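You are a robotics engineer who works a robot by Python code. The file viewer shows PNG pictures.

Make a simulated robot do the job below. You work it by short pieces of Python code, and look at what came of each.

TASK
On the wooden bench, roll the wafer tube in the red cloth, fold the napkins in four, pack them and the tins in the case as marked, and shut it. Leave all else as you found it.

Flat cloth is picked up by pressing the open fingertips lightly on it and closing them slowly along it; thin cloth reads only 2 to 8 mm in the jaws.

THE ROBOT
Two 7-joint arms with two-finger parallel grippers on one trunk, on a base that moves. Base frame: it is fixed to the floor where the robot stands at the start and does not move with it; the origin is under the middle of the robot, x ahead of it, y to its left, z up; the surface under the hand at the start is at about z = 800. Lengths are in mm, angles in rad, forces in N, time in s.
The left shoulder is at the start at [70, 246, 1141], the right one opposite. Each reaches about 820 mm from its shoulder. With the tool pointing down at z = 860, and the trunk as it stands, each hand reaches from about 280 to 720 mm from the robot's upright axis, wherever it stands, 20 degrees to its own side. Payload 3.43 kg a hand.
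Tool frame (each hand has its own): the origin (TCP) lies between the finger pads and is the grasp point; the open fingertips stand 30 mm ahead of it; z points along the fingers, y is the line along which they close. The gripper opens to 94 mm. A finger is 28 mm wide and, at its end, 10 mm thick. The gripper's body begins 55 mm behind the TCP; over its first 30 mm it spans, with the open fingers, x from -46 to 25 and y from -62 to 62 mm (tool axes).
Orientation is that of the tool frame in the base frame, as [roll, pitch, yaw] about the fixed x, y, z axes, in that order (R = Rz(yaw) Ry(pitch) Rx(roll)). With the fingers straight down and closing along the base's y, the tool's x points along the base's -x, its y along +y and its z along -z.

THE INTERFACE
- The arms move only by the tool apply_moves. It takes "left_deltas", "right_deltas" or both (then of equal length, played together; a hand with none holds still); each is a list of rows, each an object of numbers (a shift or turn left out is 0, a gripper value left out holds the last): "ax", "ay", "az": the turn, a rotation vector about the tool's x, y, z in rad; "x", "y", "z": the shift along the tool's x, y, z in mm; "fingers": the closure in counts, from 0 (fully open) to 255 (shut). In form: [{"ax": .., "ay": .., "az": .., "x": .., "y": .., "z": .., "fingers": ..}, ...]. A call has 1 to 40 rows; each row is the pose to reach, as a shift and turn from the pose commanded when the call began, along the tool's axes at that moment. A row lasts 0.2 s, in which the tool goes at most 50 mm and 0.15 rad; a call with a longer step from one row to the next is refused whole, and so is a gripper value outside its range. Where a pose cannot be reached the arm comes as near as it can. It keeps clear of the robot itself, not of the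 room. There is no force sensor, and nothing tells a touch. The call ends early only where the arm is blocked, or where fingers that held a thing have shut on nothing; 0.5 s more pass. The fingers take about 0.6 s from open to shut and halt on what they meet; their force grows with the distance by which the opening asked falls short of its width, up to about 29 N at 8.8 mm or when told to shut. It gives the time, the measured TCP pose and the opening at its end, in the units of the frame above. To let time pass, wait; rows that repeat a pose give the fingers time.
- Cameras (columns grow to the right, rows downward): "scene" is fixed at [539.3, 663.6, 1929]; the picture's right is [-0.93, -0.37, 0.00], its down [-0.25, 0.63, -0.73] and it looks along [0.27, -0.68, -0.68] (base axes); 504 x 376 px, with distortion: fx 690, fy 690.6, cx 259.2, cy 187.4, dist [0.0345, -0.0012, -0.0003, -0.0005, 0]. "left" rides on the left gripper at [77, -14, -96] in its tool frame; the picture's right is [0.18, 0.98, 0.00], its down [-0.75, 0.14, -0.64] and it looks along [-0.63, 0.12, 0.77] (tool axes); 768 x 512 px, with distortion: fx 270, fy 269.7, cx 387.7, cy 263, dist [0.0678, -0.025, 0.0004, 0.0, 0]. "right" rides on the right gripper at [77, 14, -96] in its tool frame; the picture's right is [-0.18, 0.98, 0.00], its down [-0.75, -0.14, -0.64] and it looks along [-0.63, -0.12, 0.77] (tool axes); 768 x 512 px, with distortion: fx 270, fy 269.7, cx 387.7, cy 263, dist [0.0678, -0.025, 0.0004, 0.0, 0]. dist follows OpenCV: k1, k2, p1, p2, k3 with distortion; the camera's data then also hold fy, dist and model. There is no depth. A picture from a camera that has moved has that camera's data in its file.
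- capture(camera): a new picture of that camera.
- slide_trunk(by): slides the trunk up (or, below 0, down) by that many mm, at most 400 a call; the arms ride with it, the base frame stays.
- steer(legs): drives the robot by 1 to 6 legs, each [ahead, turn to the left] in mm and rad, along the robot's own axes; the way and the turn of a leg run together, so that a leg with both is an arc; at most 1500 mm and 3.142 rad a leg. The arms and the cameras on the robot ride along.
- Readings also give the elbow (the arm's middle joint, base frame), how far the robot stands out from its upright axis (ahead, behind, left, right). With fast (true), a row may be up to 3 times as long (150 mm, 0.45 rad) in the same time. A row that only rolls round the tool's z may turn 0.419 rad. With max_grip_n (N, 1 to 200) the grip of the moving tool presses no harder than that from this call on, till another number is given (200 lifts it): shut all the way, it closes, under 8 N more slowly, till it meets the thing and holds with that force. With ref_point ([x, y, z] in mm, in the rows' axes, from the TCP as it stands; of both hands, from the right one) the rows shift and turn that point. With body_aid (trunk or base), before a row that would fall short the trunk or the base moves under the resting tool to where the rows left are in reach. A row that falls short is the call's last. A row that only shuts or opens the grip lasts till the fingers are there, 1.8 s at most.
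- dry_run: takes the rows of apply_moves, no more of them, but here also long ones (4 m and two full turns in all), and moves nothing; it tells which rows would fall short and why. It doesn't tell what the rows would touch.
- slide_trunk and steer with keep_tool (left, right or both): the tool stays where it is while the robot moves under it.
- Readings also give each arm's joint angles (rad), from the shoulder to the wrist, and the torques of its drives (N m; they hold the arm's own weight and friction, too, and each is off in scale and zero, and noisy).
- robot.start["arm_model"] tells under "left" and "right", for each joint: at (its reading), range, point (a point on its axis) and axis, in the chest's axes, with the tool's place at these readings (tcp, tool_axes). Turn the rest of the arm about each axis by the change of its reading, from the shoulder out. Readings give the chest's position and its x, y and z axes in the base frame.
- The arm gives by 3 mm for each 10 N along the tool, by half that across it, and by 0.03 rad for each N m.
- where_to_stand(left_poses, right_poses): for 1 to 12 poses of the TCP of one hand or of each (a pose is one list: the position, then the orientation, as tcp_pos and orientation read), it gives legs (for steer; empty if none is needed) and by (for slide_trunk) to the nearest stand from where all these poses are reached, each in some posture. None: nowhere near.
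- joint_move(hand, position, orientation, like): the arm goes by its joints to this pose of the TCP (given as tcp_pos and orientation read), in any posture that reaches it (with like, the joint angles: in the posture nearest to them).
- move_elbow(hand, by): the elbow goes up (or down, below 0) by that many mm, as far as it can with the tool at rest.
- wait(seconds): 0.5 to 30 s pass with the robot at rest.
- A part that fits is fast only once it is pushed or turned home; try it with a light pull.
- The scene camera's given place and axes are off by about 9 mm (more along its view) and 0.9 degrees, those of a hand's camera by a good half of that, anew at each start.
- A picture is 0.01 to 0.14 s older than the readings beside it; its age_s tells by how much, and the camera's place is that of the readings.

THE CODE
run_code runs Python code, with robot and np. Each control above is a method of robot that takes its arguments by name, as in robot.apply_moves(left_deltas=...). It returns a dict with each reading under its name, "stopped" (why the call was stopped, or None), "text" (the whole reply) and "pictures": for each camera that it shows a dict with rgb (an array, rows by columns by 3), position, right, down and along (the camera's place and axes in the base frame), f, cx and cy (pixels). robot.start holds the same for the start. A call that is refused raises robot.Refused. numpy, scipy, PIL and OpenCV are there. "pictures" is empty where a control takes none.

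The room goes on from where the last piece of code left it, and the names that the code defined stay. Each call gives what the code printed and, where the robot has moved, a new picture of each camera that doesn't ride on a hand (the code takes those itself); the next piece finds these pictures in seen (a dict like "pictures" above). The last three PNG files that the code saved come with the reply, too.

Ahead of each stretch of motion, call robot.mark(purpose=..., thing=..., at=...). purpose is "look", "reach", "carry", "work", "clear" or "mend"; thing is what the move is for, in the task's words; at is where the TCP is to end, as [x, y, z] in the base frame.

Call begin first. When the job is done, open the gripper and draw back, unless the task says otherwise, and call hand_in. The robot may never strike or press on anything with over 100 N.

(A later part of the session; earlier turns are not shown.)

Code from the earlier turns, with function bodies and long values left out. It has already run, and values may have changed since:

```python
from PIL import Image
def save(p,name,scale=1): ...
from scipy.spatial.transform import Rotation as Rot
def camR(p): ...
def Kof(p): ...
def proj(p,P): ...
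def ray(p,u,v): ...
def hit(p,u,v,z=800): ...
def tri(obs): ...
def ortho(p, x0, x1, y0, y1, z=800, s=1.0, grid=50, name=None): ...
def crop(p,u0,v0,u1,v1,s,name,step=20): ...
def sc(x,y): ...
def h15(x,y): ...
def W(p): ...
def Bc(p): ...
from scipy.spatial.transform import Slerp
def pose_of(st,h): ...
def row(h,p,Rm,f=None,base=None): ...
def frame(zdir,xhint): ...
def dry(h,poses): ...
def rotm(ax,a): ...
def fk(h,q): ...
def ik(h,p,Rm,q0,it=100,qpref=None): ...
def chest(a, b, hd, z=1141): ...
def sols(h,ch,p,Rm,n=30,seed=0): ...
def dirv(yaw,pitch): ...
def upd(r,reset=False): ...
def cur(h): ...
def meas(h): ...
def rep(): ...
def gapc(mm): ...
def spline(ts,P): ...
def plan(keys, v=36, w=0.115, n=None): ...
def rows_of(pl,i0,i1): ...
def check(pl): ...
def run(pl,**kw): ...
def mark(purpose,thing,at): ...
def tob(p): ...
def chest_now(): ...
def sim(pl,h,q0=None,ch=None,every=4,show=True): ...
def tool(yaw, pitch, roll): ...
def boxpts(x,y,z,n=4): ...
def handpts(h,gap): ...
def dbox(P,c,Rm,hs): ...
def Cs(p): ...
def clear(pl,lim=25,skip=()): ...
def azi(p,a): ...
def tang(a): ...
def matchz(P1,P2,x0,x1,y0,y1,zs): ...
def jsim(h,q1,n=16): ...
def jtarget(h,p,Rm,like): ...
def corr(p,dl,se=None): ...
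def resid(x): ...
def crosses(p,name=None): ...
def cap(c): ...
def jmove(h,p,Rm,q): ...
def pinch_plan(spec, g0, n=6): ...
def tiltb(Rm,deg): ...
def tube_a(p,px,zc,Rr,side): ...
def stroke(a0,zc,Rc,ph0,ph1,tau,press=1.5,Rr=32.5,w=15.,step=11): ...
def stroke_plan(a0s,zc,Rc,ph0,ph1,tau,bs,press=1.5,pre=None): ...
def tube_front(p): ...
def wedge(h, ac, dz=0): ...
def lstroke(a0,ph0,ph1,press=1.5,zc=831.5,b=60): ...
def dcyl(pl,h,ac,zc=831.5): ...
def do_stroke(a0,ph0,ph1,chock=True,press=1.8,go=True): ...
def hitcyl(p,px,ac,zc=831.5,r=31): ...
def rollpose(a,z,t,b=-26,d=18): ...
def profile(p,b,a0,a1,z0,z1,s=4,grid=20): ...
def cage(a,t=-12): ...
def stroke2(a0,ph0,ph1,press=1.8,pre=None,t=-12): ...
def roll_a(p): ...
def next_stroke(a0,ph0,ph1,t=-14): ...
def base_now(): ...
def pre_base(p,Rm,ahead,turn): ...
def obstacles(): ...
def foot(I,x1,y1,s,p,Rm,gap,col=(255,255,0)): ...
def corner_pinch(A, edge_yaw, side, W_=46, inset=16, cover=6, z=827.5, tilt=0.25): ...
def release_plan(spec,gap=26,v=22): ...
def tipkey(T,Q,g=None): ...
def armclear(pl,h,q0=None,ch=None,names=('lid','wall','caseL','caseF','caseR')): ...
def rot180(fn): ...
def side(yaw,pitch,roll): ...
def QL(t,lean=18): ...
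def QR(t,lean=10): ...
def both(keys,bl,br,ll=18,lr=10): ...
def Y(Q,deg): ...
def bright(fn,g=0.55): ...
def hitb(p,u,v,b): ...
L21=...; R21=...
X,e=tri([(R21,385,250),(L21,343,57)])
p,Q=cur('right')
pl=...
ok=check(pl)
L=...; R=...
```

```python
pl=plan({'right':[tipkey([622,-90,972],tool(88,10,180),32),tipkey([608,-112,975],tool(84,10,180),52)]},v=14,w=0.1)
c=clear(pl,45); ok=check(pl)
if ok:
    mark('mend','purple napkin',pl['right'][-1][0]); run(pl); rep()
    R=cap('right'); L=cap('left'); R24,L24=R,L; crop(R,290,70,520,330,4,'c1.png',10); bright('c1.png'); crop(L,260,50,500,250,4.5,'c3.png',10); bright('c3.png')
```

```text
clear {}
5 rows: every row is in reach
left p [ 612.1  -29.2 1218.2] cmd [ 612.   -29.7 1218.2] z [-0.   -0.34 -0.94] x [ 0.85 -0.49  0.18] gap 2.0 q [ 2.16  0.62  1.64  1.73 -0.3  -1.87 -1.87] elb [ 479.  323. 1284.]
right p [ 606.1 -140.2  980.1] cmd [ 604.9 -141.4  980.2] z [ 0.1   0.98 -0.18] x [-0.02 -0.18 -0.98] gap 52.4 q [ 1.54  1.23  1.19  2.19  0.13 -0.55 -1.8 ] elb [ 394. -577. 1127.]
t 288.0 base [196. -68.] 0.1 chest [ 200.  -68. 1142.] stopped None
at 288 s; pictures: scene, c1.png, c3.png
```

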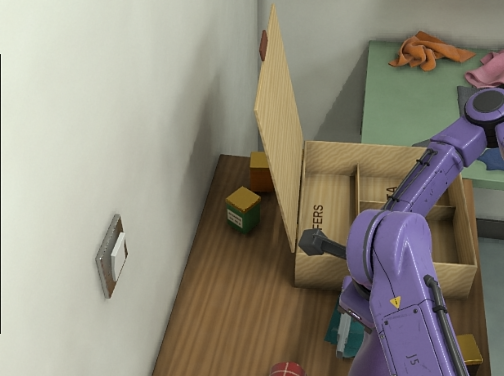

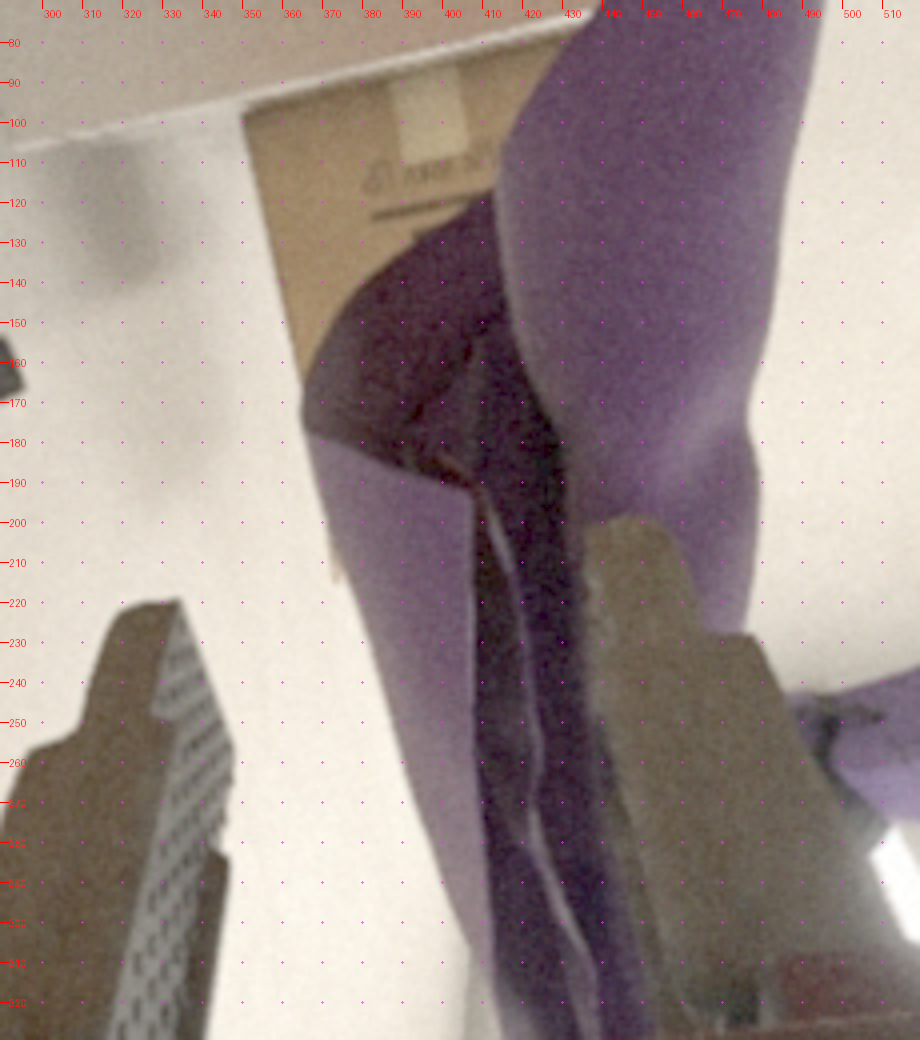

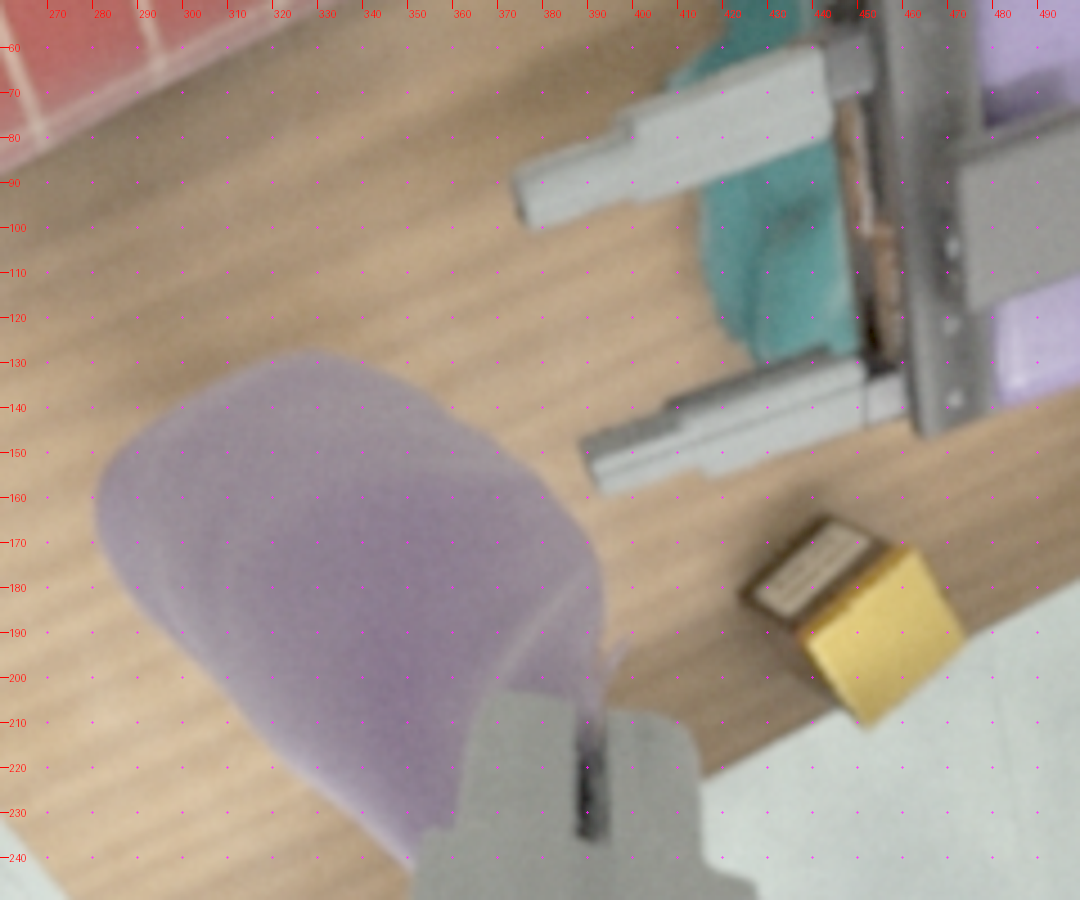

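```python
for uv in [(408,192),(388,186),(366,177),(408,250),(410,300),(418,215),(424,260),(408,152),(392,178)]:
    P=np.array([hitb(R24,*uv,b) for b in (-90,-75,-60,-45,-30)]); print(uv,P.round().tolist(),proj(L24,P).round().tolist())
R=cap('right'); L=cap('left')
crop(L,300,110,420,220,9,'c3.png',10); I=np.asarray(Image.open('c3.png').convert('RGB')).astype(float); Image.fromarray(np.clip((I-50)*3,0,255).astype(np.uint8)).save('c3.png')
crop(R,350,120,470,280,6,'c1.png',10); I=np.asarray(Image.open('c1.png').convert('RGB')).astype(float); Image.fromarray(np.clip((I)*4,0,255).astype(np.uint8)).save('c1.png')
```

```text
(408, 192) [[597.0, -90.0, 963.0], [599.0, -75.0, 967.0], [600.0, -60.0, 972.0], [602.0, -45.0, 976.0], [603.0, -30.0, 980.0]] [[369.0, 143.0], [359.0, 148.0], [348.0, 153.0], [337.0, 158.0], [326.0, 164.0]]
(388, 186) [[608.0, -90.0, 958.0], [611.0, -75.0, 962.0], [614.0, -60.0, 965.0], [616.0, -45.0, 969.0], [619.0, -30.0, 973.0]] [[364.0, 133.0], [353.0, 137.0], [342.0, 141.0], [330.0, 145.0], [318.0, 150.0]]
(366, 177) [[620.0, -90.0, 951.0], [624.0, -75.0, 954.0], [628.0, -60.0, 957.0], [632.0, -45.0, 960.0], [635.0, -30.0, 963.0]] [[359.0, 122.0], [347.0, 125.0], [335.0, 128.0], [322.0, 131.0], [309.0, 134.0]]
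(408, 250) [[603.0, -90.0, 1002.0], [605.0, -75.0, 1010.0], [607.0, -60.0, 1018.0], [609.0, -45.0, 1025.0], [611.0, -30.0, 1033.0]] [[376.0, 144.0], [365.0, 149.0], [354.0, 155.0], [342.0, 162.0], [329.0, 168.0]]
(410, 300) [[608.0, -90.0, 1044.0], [610.0, -75.0, 1056.0], [613.0, -60.0, 1068.0], [615.0, -45.0, 1080.0], [618.0, -30.0, 1092.0]] [[386.0, 146.0], [375.0, 153.0], [363.0, 160.0], [350.0, 168.0], [335.0, 178.0]]
(418, 215) [[593.0, -90.0, 978.0], [594.0, -75.0, 984.0], [595.0, -60.0, 989.0], [597.0, -45.0, 995.0], [598.0, -30.0, 1001.0]] [[374.0, 148.0], [364.0, 154.0], [353.0, 160.0], [342.0, 166.0], [331.0, 173.0]]
(424, 260) [[593.0, -90.0, 1011.0], [594.0, -75.0, 1019.0], [596.0, -60.0, 1028.0], [597.0, -45.0, 1037.0], [598.0, -30.0, 1046.0]] [[382.0, 154.0], [372.0, 160.0], [361.0, 168.0], [350.0, 176.0], [337.0, 184.0]]
(408, 152) [[594.0, -90.0, 941.0], [595.0, -75.0, 944.0], [596.0, -60.0, 946.0], [598.0, -45.0, 948.0], [599.0, -30.0, 950.0]] [[366.0, 143.0], [356.0, 147.0], [345.0, 152.0], [335.0, 157.0], [324.0, 162.0]]
(392, 178) [[605.0, -90.0, 954.0], [607.0, -75.0, 957.0], [610.0, -60.0, 960.0], [612.0, -45.0, 964.0], [615.0, -30.0, 967.0]] [[365.0, 135.0], [354.0, 139.0], [343.0, 144.0], [331.0, 148.0], [319.0, 152.0]]
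at 291 s; pictures: c3.png, c1.png
```

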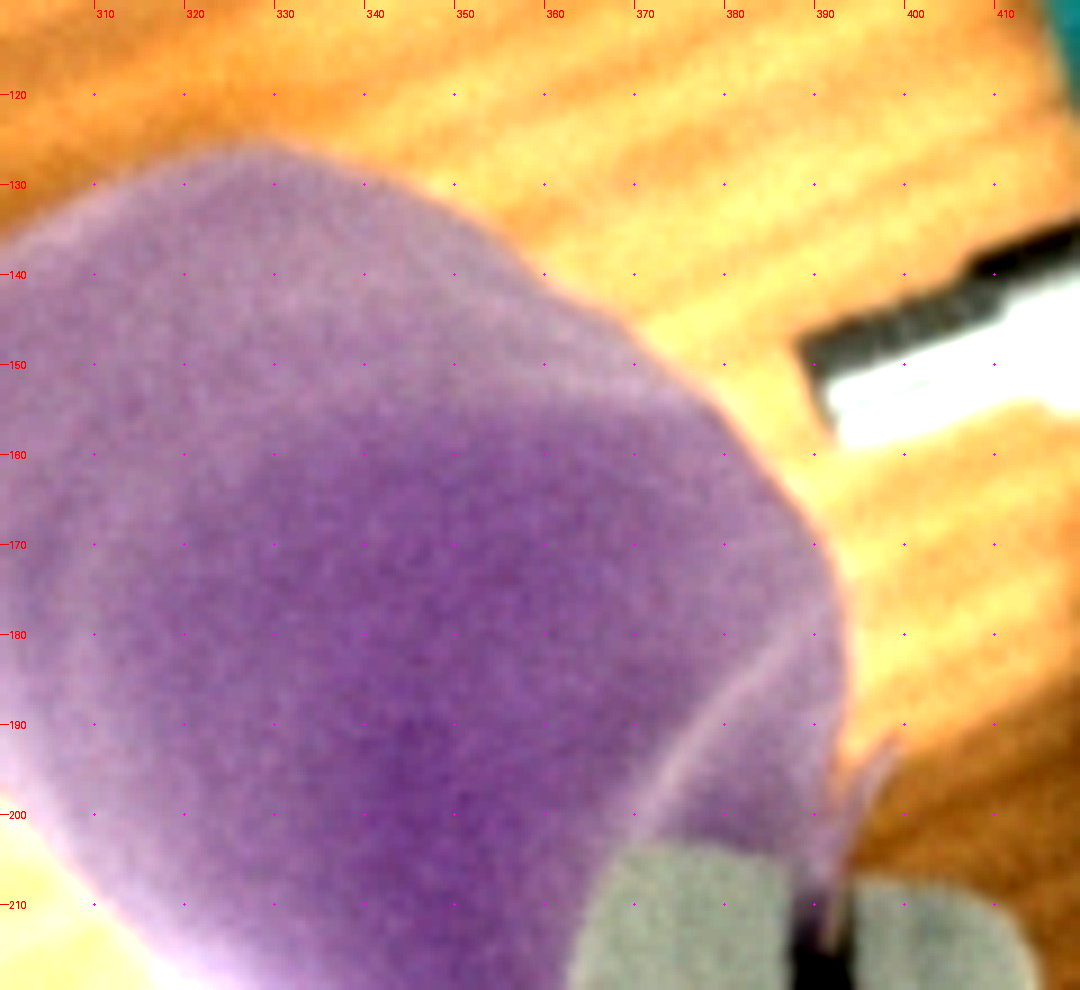

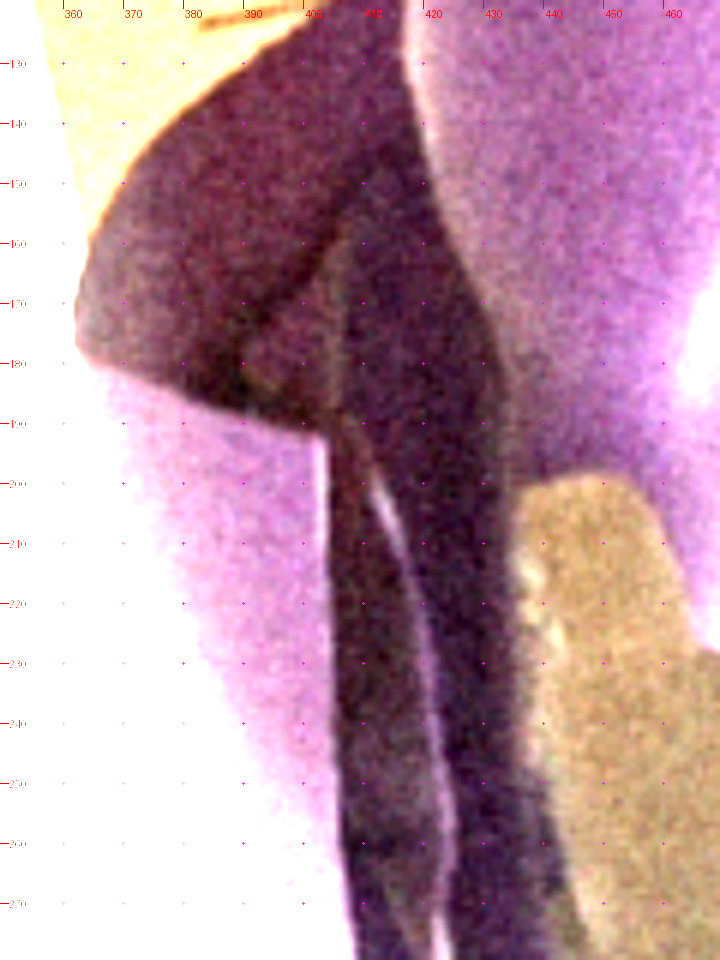

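```python
Qg=tool(58,12,180)
Tg=np.array([620,-64,978.])
pl=plan({'right':[tipkey(Tg-40*Qg[:,2]+[4,-2,0],Qg,30),tipkey(Tg,Qg,28)]},v=[14,11],w=0.12)
c=clear(pl,45); ok=check(pl); armclear(pl,'right')
if ok:
    mark('mend','purple napkin',pl['right'][-1][0]); run(pl); rep()
    R=cap('right'); L=cap('left'); R25,L25=R,L; crop(R,290,100,490,330,4.4,'c1.png',10); bright('c1.png'); crop(L,260,50,500,250,4.5,'c3.png',10); bright('c3.png')
```

```text
clear {}
8 rows: every row is in reach
arm right {'caseL': (70, 7), 'caseF': (78, 7)} q end [ 0.83  1.11  1.85  2.45  0.01  0.39 -2.25]
left p [ 611.6  -29.6 1218.4] cmd [ 612.   -29.7 1218.2] z [-0.   -0.34 -0.94] x [ 0.85 -0.49  0.18] gap 2.0 q [ 2.16  0.62  1.64  1.73 -0.3  -1.87 -1.87] elb [ 479.  323. 1284.]
right p [604.7 -88.2 983.9] cmd [604.4 -88.9 984.2] z [ 0.52  0.83 -0.21] x [-0.11 -0.18 -0.98] gap 27.4 q [ 0.88  1.12  1.79  2.44 -0.04  0.4  -2.19] elb [ 394. -561. 1050.]
t 293.0 base [196. -68.] 0.1 chest [ 200.  -68. 1142.] stopped None
at 293 s; pictures: scene, c1.png, c3.png
```

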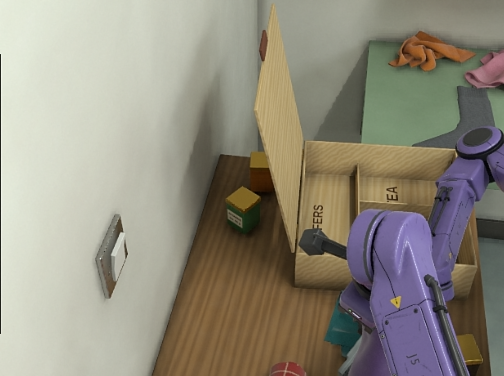

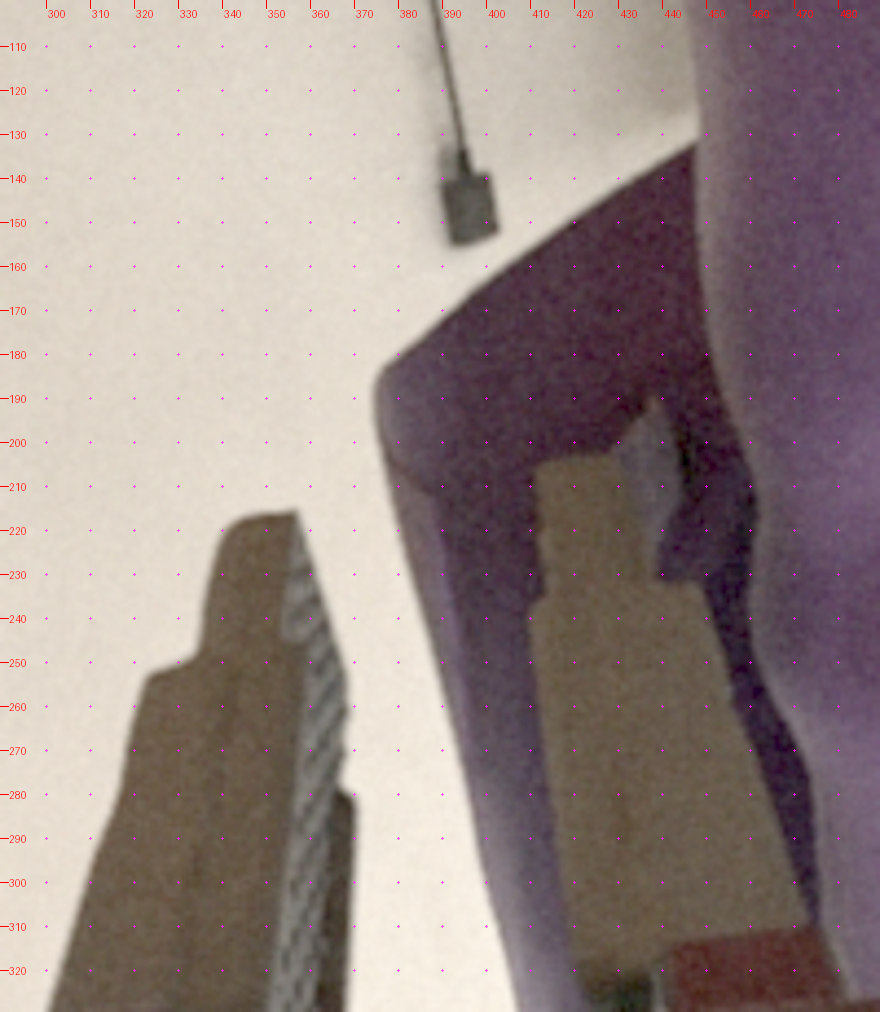

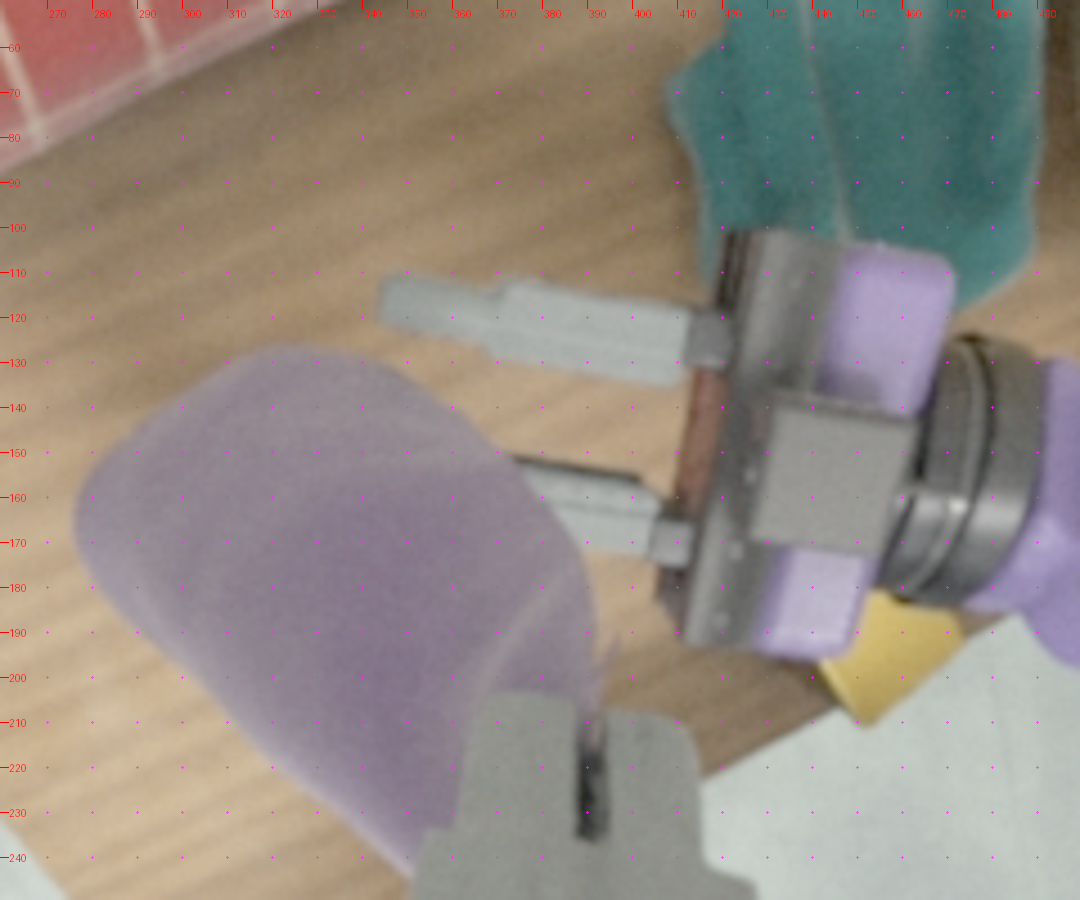

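```python
p,Q=meas('right')
for a in [(408,192),(404,192)]:
    X,e=tri([(R24,*a),(R25,388,212)]); print(X.round(),e,(Q.T@(X-p)).round())
X,e=tri([(R24,407,158),(R25,438,190)]); print(X.round(),e,(Q.T@(X-p)).round())
for uv in [(388,212),(376,195),(393,260),(438,190),(443,210)]:
    d=ray(R25,*uv); o=Q.T@(R25['position']-p); dd=Q.T@d
    print(uv,[(o+dd*(z-o[2])/dd[2]).round().tolist() for z in (10,20,30,40,50)])
```

```text
[597. -91. 961.] [2.1, 2.1] [24.  5. -1.]
[600. -87. 962.] [1.8, 1.8] [22.  5.  3.]
[597. -46. 957.] [5.8, 5.8] [19. 29. 37.]
(388, 212) [[20.0, 4.0, 10.0], [15.0, 3.0, 20.0], [9.0, 2.0, 30.0], [3.0, 1.0, 40.0], [-2.0, 0.0, 50.0]]
(376, 195) [[29.0, 0.0, 10.0], [25.0, -1.0, 20.0], [20.0, -2.0, 30.0], [15.0, -3.0, 40.0], [10.0, -5.0, 50.0]]
(393, 260) [[-8.0, 1.0, 10.0], [-16.0, 0.0, 20.0], [-25.0, -1.0, 30.0], [-33.0, -2.0, 40.0], [-41.0, -3.0, 50.0]]
(438, 190) [[27.0, 27.0, 10.0], [22.0, 28.0, 20.0], [17.0, 29.0, 30.0], [12.0, 30.0, 40.0], [7.0, 32.0, 50.0]]
(443, 210) [[16.0, 29.0, 10.0], [11.0, 30.0, 20.0], [5.0, 31.0, 30.0], [-1.0, 32.0, 40.0], [-7.0, 34.0, 50.0]]
at 293 s; pictures: none, as the robot has not moved
```

```python
p,Q=cur('right'); p2=p+Q@[5,1,3]
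pl={'right':[(p+Q@[3,0.5,2],Q,gapc(20)),(p2,Q,gapc(12)),(p2,Q,255.),(p2,Q,255.)]}
run(pl,max_grip_n=25); rep()
R=cap('right'); L=cap('left'); crop(R,290,100,490,330,4.4,'c1.png',10); bright('c1.png')
```

```text
left p [ 611.8  -29.5 1218.4] cmd [ 612.   -29.7 1218.2] z [-0.   -0.34 -0.94] x [ 0.85 -0.49  0.18] gap 2.0 q [ 2.16  0.62  1.64  1.73 -0.3  -1.87 -1.87] elb [ 479.  323. 1284.]
right p [605.  -86.2 978. ] cmd [604.6 -86.7 978.7] z [ 0.52  0.83 -0.21] x [-0.11 -0.18 -0.98] gap 1.8 q [ 0.86  1.1   1.79  2.43 -0.07  0.39 -2.18] elb [ 394. -559. 1045.]
t 296.4 base [196. -68.] 0.1 chest [ 200.  -68. 1142.] stopped None
at 296 s; pictures: scene, c1.png
```

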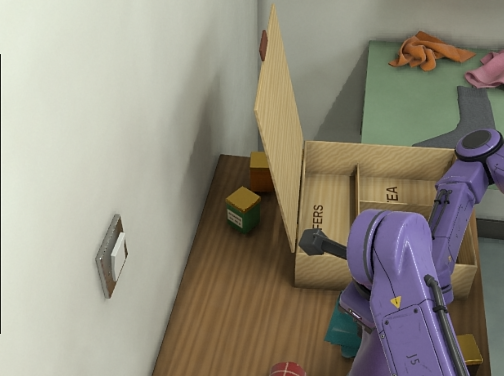

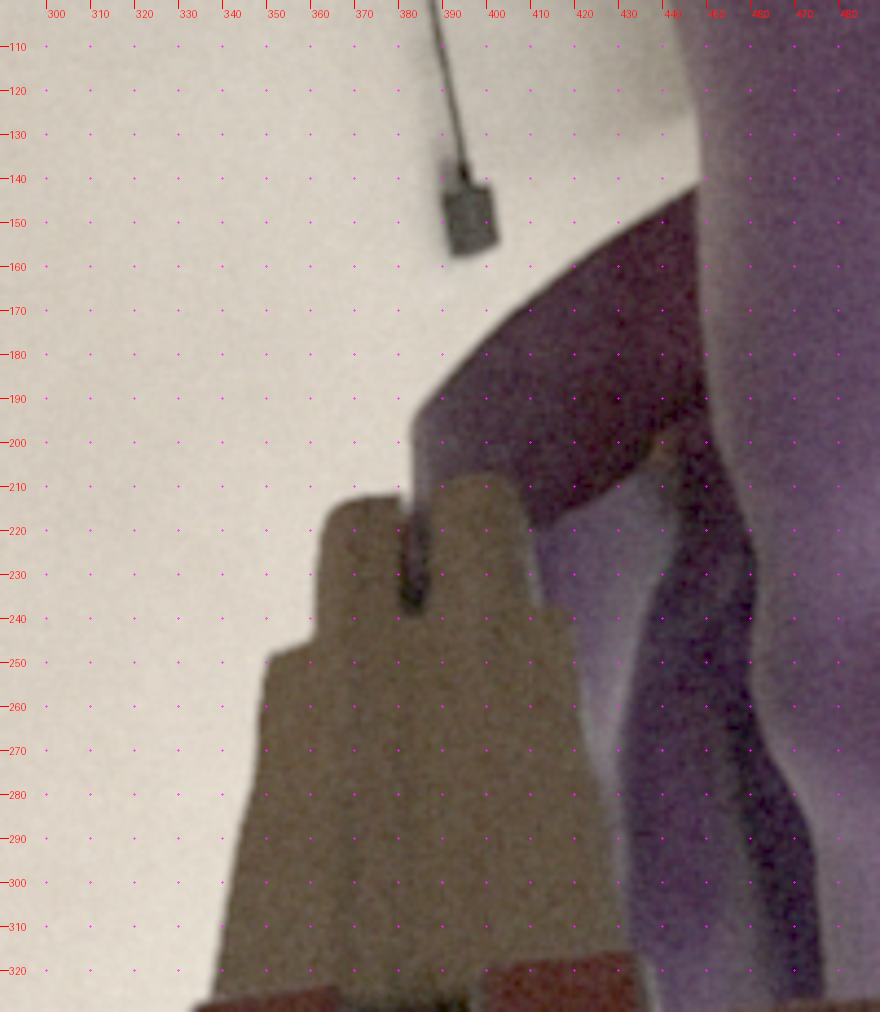

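```python
def QLt(pitch,t=0): return tiltb(tool(-90,pitch,0),t)
p,Q=cur('left'); S_=Slerp([0,1],Rot.from_matrix([Q,QLt(38,10)]))
pl=plan({'left':[tipkey([616,15,1185],S_(0.35).as_matrix()),tipkey([620,68,1150],S_(0.7).as_matrix()),tipkey([622,92,1105],QLt(38,10))],
         'right':[tipkey([622,-92,1000],tool(86,32,180)),tipkey([622,-116,1050],tool(90,60,180)),tipkey([622,-122,1105],QR(10,4))]},v=24,w=0.125)
print([round(np.linalg.norm((a[0]+30*a[1][:,2])-(b[0]+30*b[1][:,2]))) for a,b in zip(pl['left'],pl['right'])])
c=clear(pl,45); ok=check(pl); sim(pl,'left',every=4); sim(pl,'right',every=3)
if ok:
    mark('work','purple napkin',pl['left'][-1][0]); run(pl); rep()
    L=cap('left'); R=cap('right'); S=cap('scene'); L26,R26=L,R; save(L,'L.png',1.5); save(R,'R.png',1.5)
```

```text
[217, 216, 214, 214, 214, 213, 211, 210, 209, 207, 207, 210, 214]
clear {'hands': (171, 1)}
13 rows: left hand would fall short: row 12, 13 (row 12: joint 3, 7 at its end (1 is at the shoulder); short by 7.0 mm and 0.035 rad; another posture of the arm reaches the last pose; with body_aid the robot looks for a place from which the rows are in reach)
0 [ 612.  -22. 1217.] [ 2.12  0.66  1.67  1.77 -0.33 -1.84 -1.95] [ 477.  334. 1273.] 0.0 0.0
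4 [ 615.   31. 1210.] [ 1.96  0.9   1.81  1.89 -0.37 -1.78 -2.31] [ 453.  388. 1225.] 0.0 0.0
8 [ 621.   89. 1172.] [ 1.69  1.16  1.93  1.97 -0.34 -1.67 -2.89] [ 407.  433. 1169.] 0.0 0.0
12 [ 625.  116. 1123.] [ 0.9   1.07  2.55  1.97 -0.37 -1.85 -2.98] [ 403.  425. 1067.] 36.9 0.24
0 [607. -91. 983.] [ 1.18  1.14  1.56  2.41  0.28  0.28 -2.35] [ 408. -565. 1086.] 0.0 0.0
3 [ 618. -112. 1006.] [ 2.48  0.67  0.43  2.25  1.04 -0.43 -2.26] [ 436. -484. 1311.] 0.0 0.0
6 [ 621. -126. 1044.] [ 2.8   0.26  0.29  2.15  0.9  -0.78 -1.71] [ 392. -382. 1398.] 0.0 0.0
9 [ 623. -130. 1093.] [ 2.95 -0.    0.31  1.97  0.74 -1.13 -1.2 ] [ 354. -305. 1421.] 5.1 0.01
12 [ 627. -124. 1134.] [ 2.92 -0.16  0.37  1.67  0.68 -1.61 -0.75] [ 360. -256. 1413.] 0.0 0.0
at 296 s; pictures: scene
```

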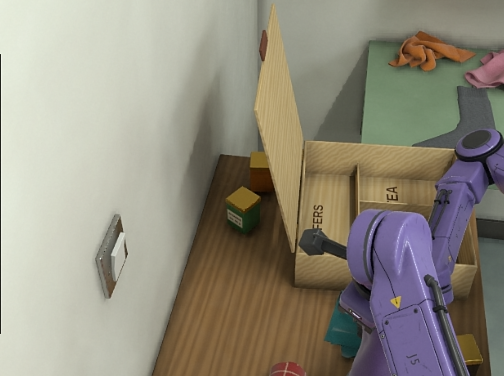

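```python
for pitch,t in [(42,22),(45,28),(50,28),(55,30)]:
    S_=Slerp([0,1],Rot.from_matrix([cur('left')[1],QLt(pitch,t)]))
    pl=plan({'left':[tipkey([616,15,1185],S_(0.35).as_matrix()),tipkey([620,68,1150],S_(0.7).as_matrix()),tipkey([622,92,1105],QLt(pitch,t))],
         'right':[tipkey([622,-92,1000],tool(84,32,180)),tipkey([622,-116,1050],tiltb(tool(90,60,180),8)),tipkey([622,-122,1105],QR(18,6))]},v=24,w=0.125)
    ok=check(pl); print(pitch,t,sim(pl,'left',show=False).round(2))
    if ok: break
c=clear(pl,45)
if ok:
    mark('work','purple napkin',pl['left'][-1][0]); run(pl); rep()
    L=cap('left'); R=cap('right'); S=cap('scene'); L26,R26=L,R; save(L,'L.png',1.5); save(R,'R.png',1.5)
```

```text
14 rows: every row is in reach
42 22 [ 1.12  1.04  2.41  1.84 -0.2  -1.98 -2.98]
clear {'hands': (171, 1)}
left p [ 628.9  114.5 1124. ] cmd [ 629.5  114.3 1123.6] z [-0.25 -0.74 -0.62] x [ 0.28 -0.67  0.69] gap 2.0 q [ 1.16  1.06  2.35  1.84 -0.19 -1.96 -3.01] elb [ 423.  422. 1097.]
right p [ 632.1 -124.4 1133.1] cmd [ 631.2 -125.1 1133.4] z [-0.31  0.1  -0.95] x [-0.03 -0.99 -0.1 ] gap 1.8 q [ 2.81 -0.13  0.36  1.57  0.76 -1.77 -0.66] elb [ 391. -266. 1402.]
t 300.1 base [196. -68.] 0.1 chest [ 200.  -68. 1141.] stopped None
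at 300 s; pictures: scene, L.png, R.png
```

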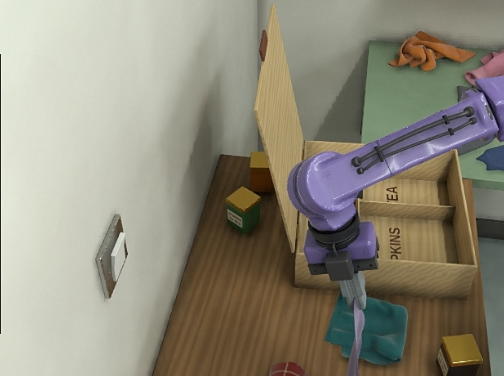

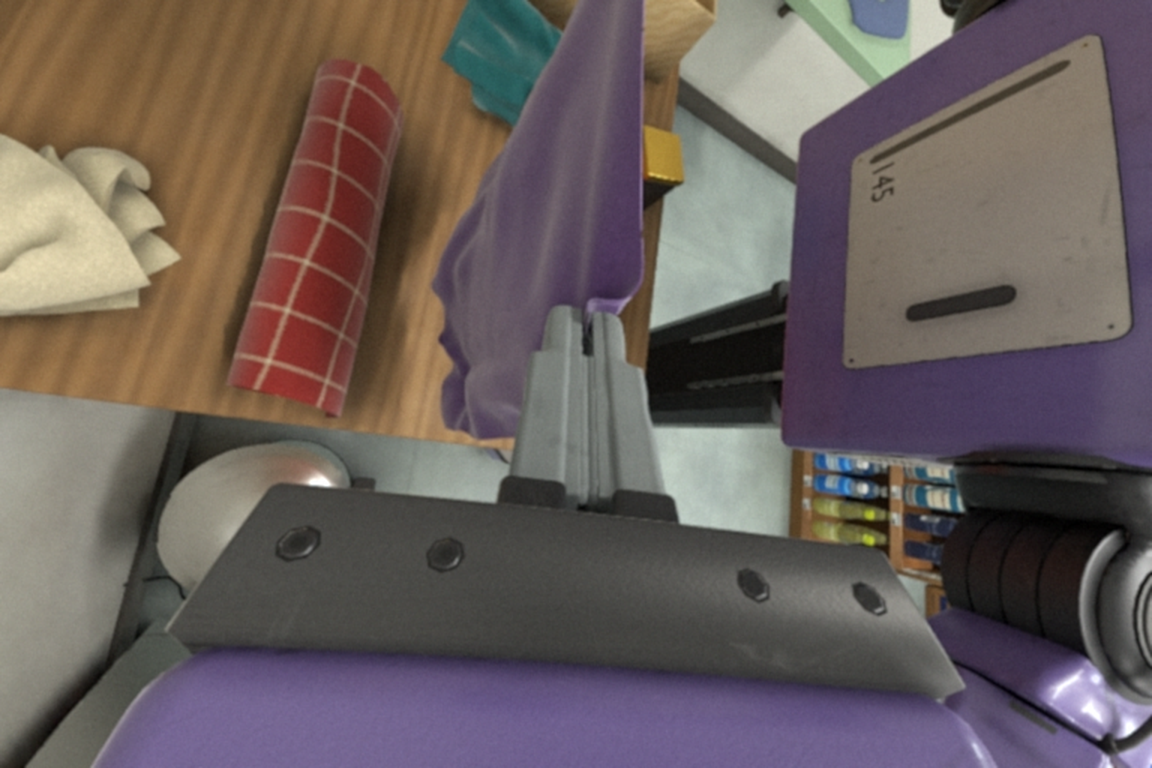

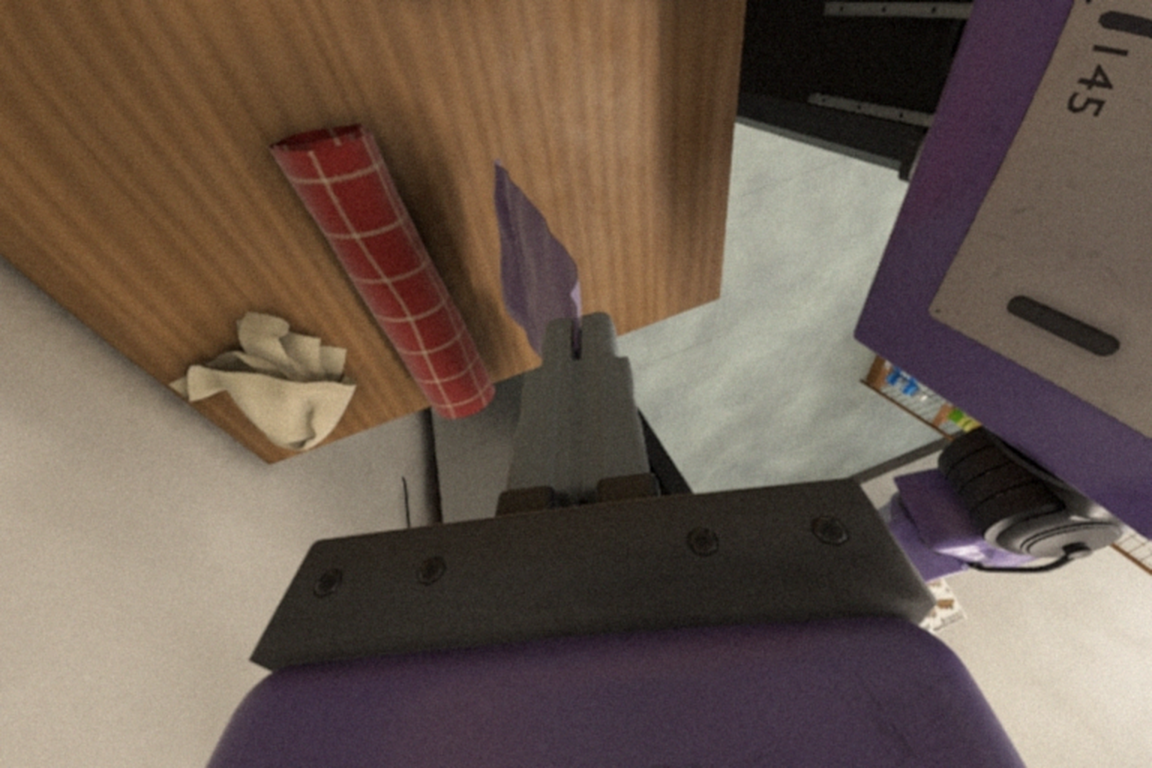

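```python
L=cap('left'); R=cap('right'); crop(L,270,150,400,330,5.5,'c1.png',10); bright('c1.png'); crop(R,310,90,420,260,6,'c2.png',10); bright('c2.png')
for uv in [(288,192),(296,280),(320,292),(338,306),(345,82)]:
    P=np.array([hit(L,*uv,z) for z in (850,870,900,950)]); print(uv,P.round().tolist(),proj(R,P).round().tolist())
print([hit(R,331,108,z).round() for z in (850,870,890)])
```

```text
(288, 192) [[644.0, 2.0, 850.0], [646.0, 9.0, 870.0], [650.0, 19.0, 900.0], [655.0, 36.0, 950.0]] [[336.0, 202.0], [338.0, 213.0], [343.0, 230.0], [350.0, 262.0]]
(296, 280) [[615.0, 118.0, 850.0], [618.0, 119.0, 870.0], [624.0, 120.0, 900.0], [634.0, 122.0, 950.0]] [[371.0, 249.0], [372.0, 257.0], [374.0, 270.0], [378.0, 293.0]]
(320, 292) [[580.0, 130.0, 850.0], [585.0, 130.0, 870.0], [594.0, 130.0, 900.0], [608.0, 131.0, 950.0]] [[390.0, 247.0], [391.0, 255.0], [392.0, 267.0], [394.0, 291.0]]
(338, 306) [[550.0, 147.0, 850.0], [558.0, 146.0, 870.0], [569.0, 145.0, 900.0], [587.0, 143.0, 950.0]] [[405.0, 248.0], [406.0, 256.0], [406.0, 268.0], [407.0, 290.0]]
(345, 82) [[590.0, -192.0, 850.0], [596.0, -175.0, 870.0], [603.0, -150.0, 900.0], [616.0, -107.0, 950.0]] [[323.0, 21.0], [327.0, 46.0], [334.0, 84.0], [346.0, 149.0]]
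[array([ 608., -118.,  850.]), array([ 610., -123.,  870.]), array([ 612., -129.,  890.])]
at 301 s; pictures: c1.png, c2.png
```

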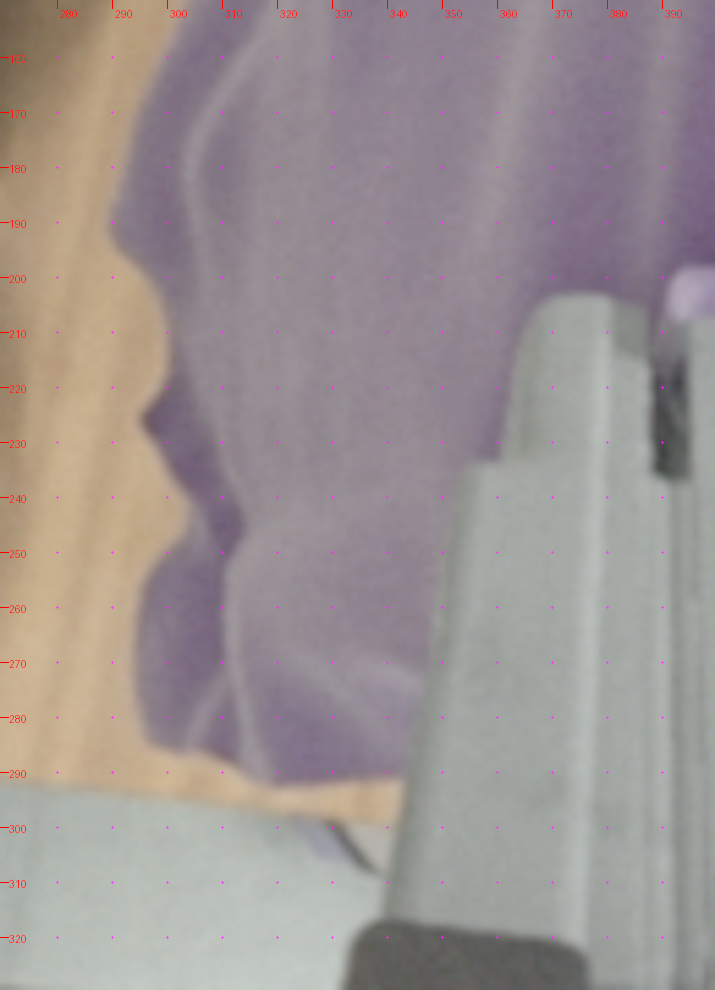

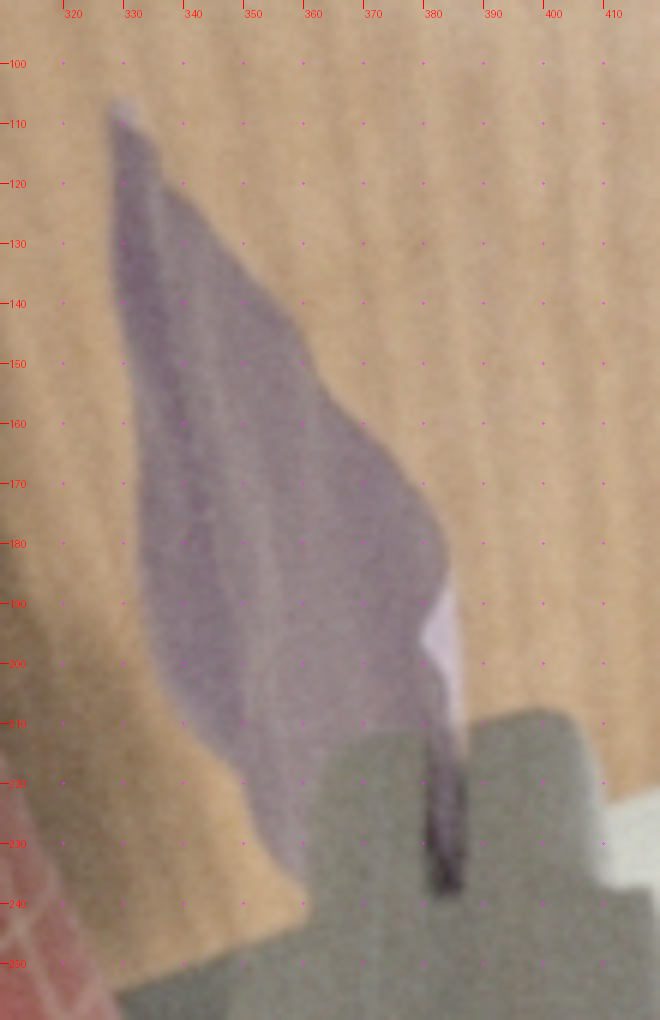

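```python
ks=[(640,1056,26,-18),(612,1028,28,-26),(560,992,32,-28),(505,953,35,-28),(458,917,38,-28)]
pl=plan({'left':[tipkey([a,92+d,z],QLt(45,t+4)) for a,z,t,d in ks],'right':[tipkey([a,-123+d,z],QR(t,8)) for a,z,t,d in ks]},v=[18,18,22,22,18])
c=clear(pl,45); ok=check(pl); sim(pl,'left',every=4); sim(pl,'right')
if ok and min(v[0] for k,v in c.items())>12:
    mark('work','purple napkin',pl['left'][-1][0]); run(pl); rep()
    L=cap('left'); R=cap('right'); L27,R27=L,R; save(L,'L.png',1.5); save(R,'R.png',1.5)
```

```text
clear {'hands': (185, 3)}
18 rows: left hand would fall short: row 14, 15, 16, 17, 18 (row 14: joint 3, 7 at its end (1 is at the shoulder); short by 16.0 mm and 0.017 rad; another posture of the arm reaches the last pose; with body_aid the robot looks for a place from which the rows are in reach)
0 [ 634.  111. 1115.] [ 1.15  1.03  2.34  1.81 -0.19 -1.99 -2.98] [ 430.  415. 1093.] 0.0 0.0
4 [ 646.   92. 1065.] [ 1.11  0.94  2.26  1.73 -0.24 -2.   -2.97] [ 446.  398. 1075.] 0.0 0.0
8 [ 590.   85. 1021.] [ 0.85  1.03  2.38  1.95 -0.31 -1.89 -2.98] [ 407.  417. 1049.] 0.0 0.0
12 [531.  85. 979.] [ 0.51  1.11  2.55  2.14 -0.4  -1.81 -2.98] [ 359.  430. 1028.] 7.1 0.05
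16 [479.  85. 938.] [ 0.25  1.23  2.55  2.28 -0.49 -1.66 -2.98] [ 319.  446. 1040.] 25.9 0.23
17 [472.  85. 933.] [ 0.22  1.24  2.55  2.29 -0.5  -1.65 -2.98] [ 315.  447. 1041.] 27.0 0.25
0 [ 636. -129. 1125.] [ 2.76 -0.12  0.35  1.55  0.77 -1.79 -0.67] [ 401. -270. 1397.] 0.0 0.0
4 [ 649. -149. 1073.] [ 2.6  -0.1   0.3   1.52  0.76 -1.78 -0.72] [ 442. -278. 1373.] 0.0 0.0
8 [ 593. -155. 1029.] [ 2.65 -0.09  0.31  1.77  0.72 -1.61 -0.83] [ 430. -279. 1382.] 0.0 0.0
12 [ 535. -155.  987.] [ 2.67 -0.1   0.33  1.98  0.7  -1.43 -0.93] [ 426. -275. 1384.] 0.0 0.0
16 [ 483. -155.  946.] [ 2.63 -0.12  0.36  2.13  0.69 -1.26 -1.03] [ 435. -268. 1377.] 0.0 0.0
17 [ 476. -155.  940.] [ 2.61 -0.13  0.36  2.15  0.69 -1.24 -1.04] [ 438. -267. 1374.] 0.0 0.0
at 301 s; pictures: scene
```

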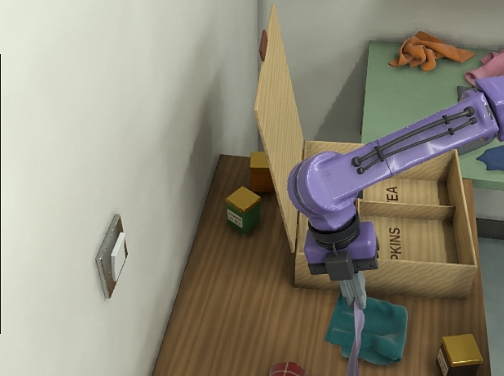

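```python
def QLx(pitch,roll,yaw=-90):
    # roll>0: camera turned toward +a
    Q=tool(yaw,pitch,0); Q2=Q@rotm([0,0,1],np.radians(roll))
    if Q2[0,0]<Q[0,0]: Q2=Q@rotm([0,0,1],-np.radians(roll))
    return Q2
for pitch,t,roll in [(45,50,0),(45,36,20),(50,36,28),(45,40,30),(55,36,35)]:
    QQ=[tiltb(QLx(pitch,roll*f),22+(t-22)*f) for f in (0.3,0.5,0.8,1,1)]
    kl=[tipkey([a,92+d,z],Q) for (a,z,_,d),Q in zip(ks,QQ)]
    kf=[tipkey([500,64,915],QQ[-1]),tipkey([545,64,885],QQ[-1]),tipkey([580,64,825],QQ[-1])]
    pl=plan({'left':kl+kf},v=22); print(pitch,t,roll,QQ[-1].round(2).tolist()); ok=check(pl); clear(pl,30); print(sim({'left':pl['left'][:16]},'left',show=False).round(2))
```

```text
45 50 0 [[0.54, -0.64, -0.54], [-0.71, -0.0, -0.71], [0.45, 0.77, -0.45]]
24 rows: left hand would fall short: row 15 (row 15: joint 3, 7 at its end (1 is at the shoulder); short by 13.0 mm and 0.017 rad; another posture of the arm reaches the last pose; with body_aid the robot looks for a place from which the rows are in reach)
clear {('left', 'body', 'roll'): (-1.2, 23), ('left', 'body', 'bench'): (8.2, 23), ('left', 'cam', 'roll'): (0.7, 23), ('left', 'fing', 'bench'): (11.0, 23)}
[ 0.3   1.12  2.55  2.15 -0.4  -1.81 -2.98]
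45 36 20 [[0.67, -0.62, -0.42], [-0.66, -0.24, -0.71], [0.34, 0.75, -0.57]]
24 rows: every row is in reach
clear {('left', 'body', 'roll'): (16.1, 23), ('left', 'fing', 'bench'): (12.8, 23), ('left', 'cam', 'roll'): (8.3, 23), ('left', 'body', 'bench'): (26.0, 23)}
[ 0.44  1.32  2.41  2.28 -0.53 -1.51 -2.97]
50 36 28 [[0.71, -0.54, -0.45], [-0.68, -0.36, -0.64], [0.18, 0.76, -0.62]]
24 rows: every row is in reach
clear {('left', 'body', 'roll'): (17.0, 23), ('left', 'fing', 'bench'): (14.8, 23), ('left', 'cam', 'roll'): (4.7, 23)}
[ 0.81  1.32  2.07  2.27 -0.52 -1.53 -2.79]
45 40 30 [[0.78, -0.44, -0.45], [-0.61, -0.35, -0.71], [0.15, 0.83, -0.54]]
24 rows: every row is in reach
clear {('left', 'cam', 'roll'): (-5.2, 23), ('left', 'fing', 'bench'): (14.7, 23), ('left', 'body', 'roll'): (24.5, 23), ('left', 'body', 'bench'): (21.6, 23)}
[ 0.76  1.34  2.07  2.24 -0.45 -1.48 -2.83]
55 36 35 [[0.74, -0.47, -0.48], [-0.67, -0.47, -0.57], [0.04, 0.75, -0.66]]
24 rows: every row is in reach
clear {('left', 'body', 'roll'): (17.6, 23), ('left', 'cam', 'roll'): (2.6, 23), ('left', 'fing', 'bench'): (16.9, 23)}
[ 0.92  1.27  1.99  2.26 -0.53 -1.61 -2.58]
at 301 s; pictures: scene
```

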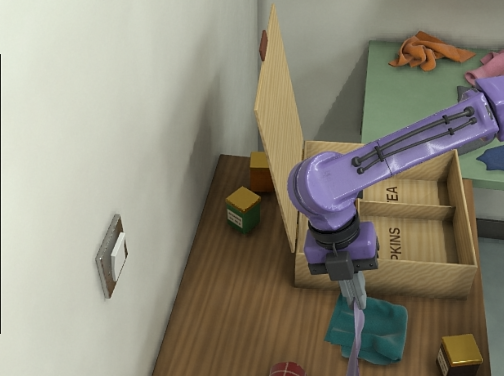

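```python
QQ=[tiltb(QLx(45,21*f),22+(34-22)*f) for f in (0.3,0.5,0.8,1,1)]
ks=[(638,1056,26,-18),(610,1028,28,-26),(556,992,31,-28),(500,953,33,-28),(452,917,35,-28)]
pl=plan({'left':[tipkey([a,92+d,z],Q) for (a,z,_,d),Q in zip(ks,QQ)],'right':[tipkey([a,-123+d,z],QR(t,8)) for a,z,t,d in ks]},v=[18,18,22,22,18])
c=clear(pl,45); ok=check(pl)
if ok and min(v[0] for k,v in c.items())>12:
    mark('work','purple napkin',pl['left'][-1][0]); run(pl); rep()
    L=cap('left'); R=cap('right'); L27,R27=L,R; save(L,'L.png',1.5); save(R,'R.png',1.5)
```

```text
clear {'hands': (184, 5)}
18 rows: every row is in reach
left p [464.1  84.8 934.3] cmd [463.9  85.2 934.6] z [-0.4  -0.7  -0.59] x [ 0.66 -0.66  0.34] gap 2.0 q [ 0.29  1.4   2.54  2.38 -0.57 -1.43 -3.01] elb [ 311.  461. 1085.]
right p [ 470.1 -154.2  941.4] cmd [ 469.  -155.2  941.3] z [-0.57  0.14 -0.81] x [-0.08 -0.99 -0.11] gap 1.8 q [ 2.67 -0.13  0.38  2.2   0.68 -1.16 -1.07] elb [ 426. -267. 1383.]
t 305.7 base [196. -68.] 0.1 chest [ 200.  -68. 1142.] stopped None
at 306 s; pictures: scene, L.png, R.png
```

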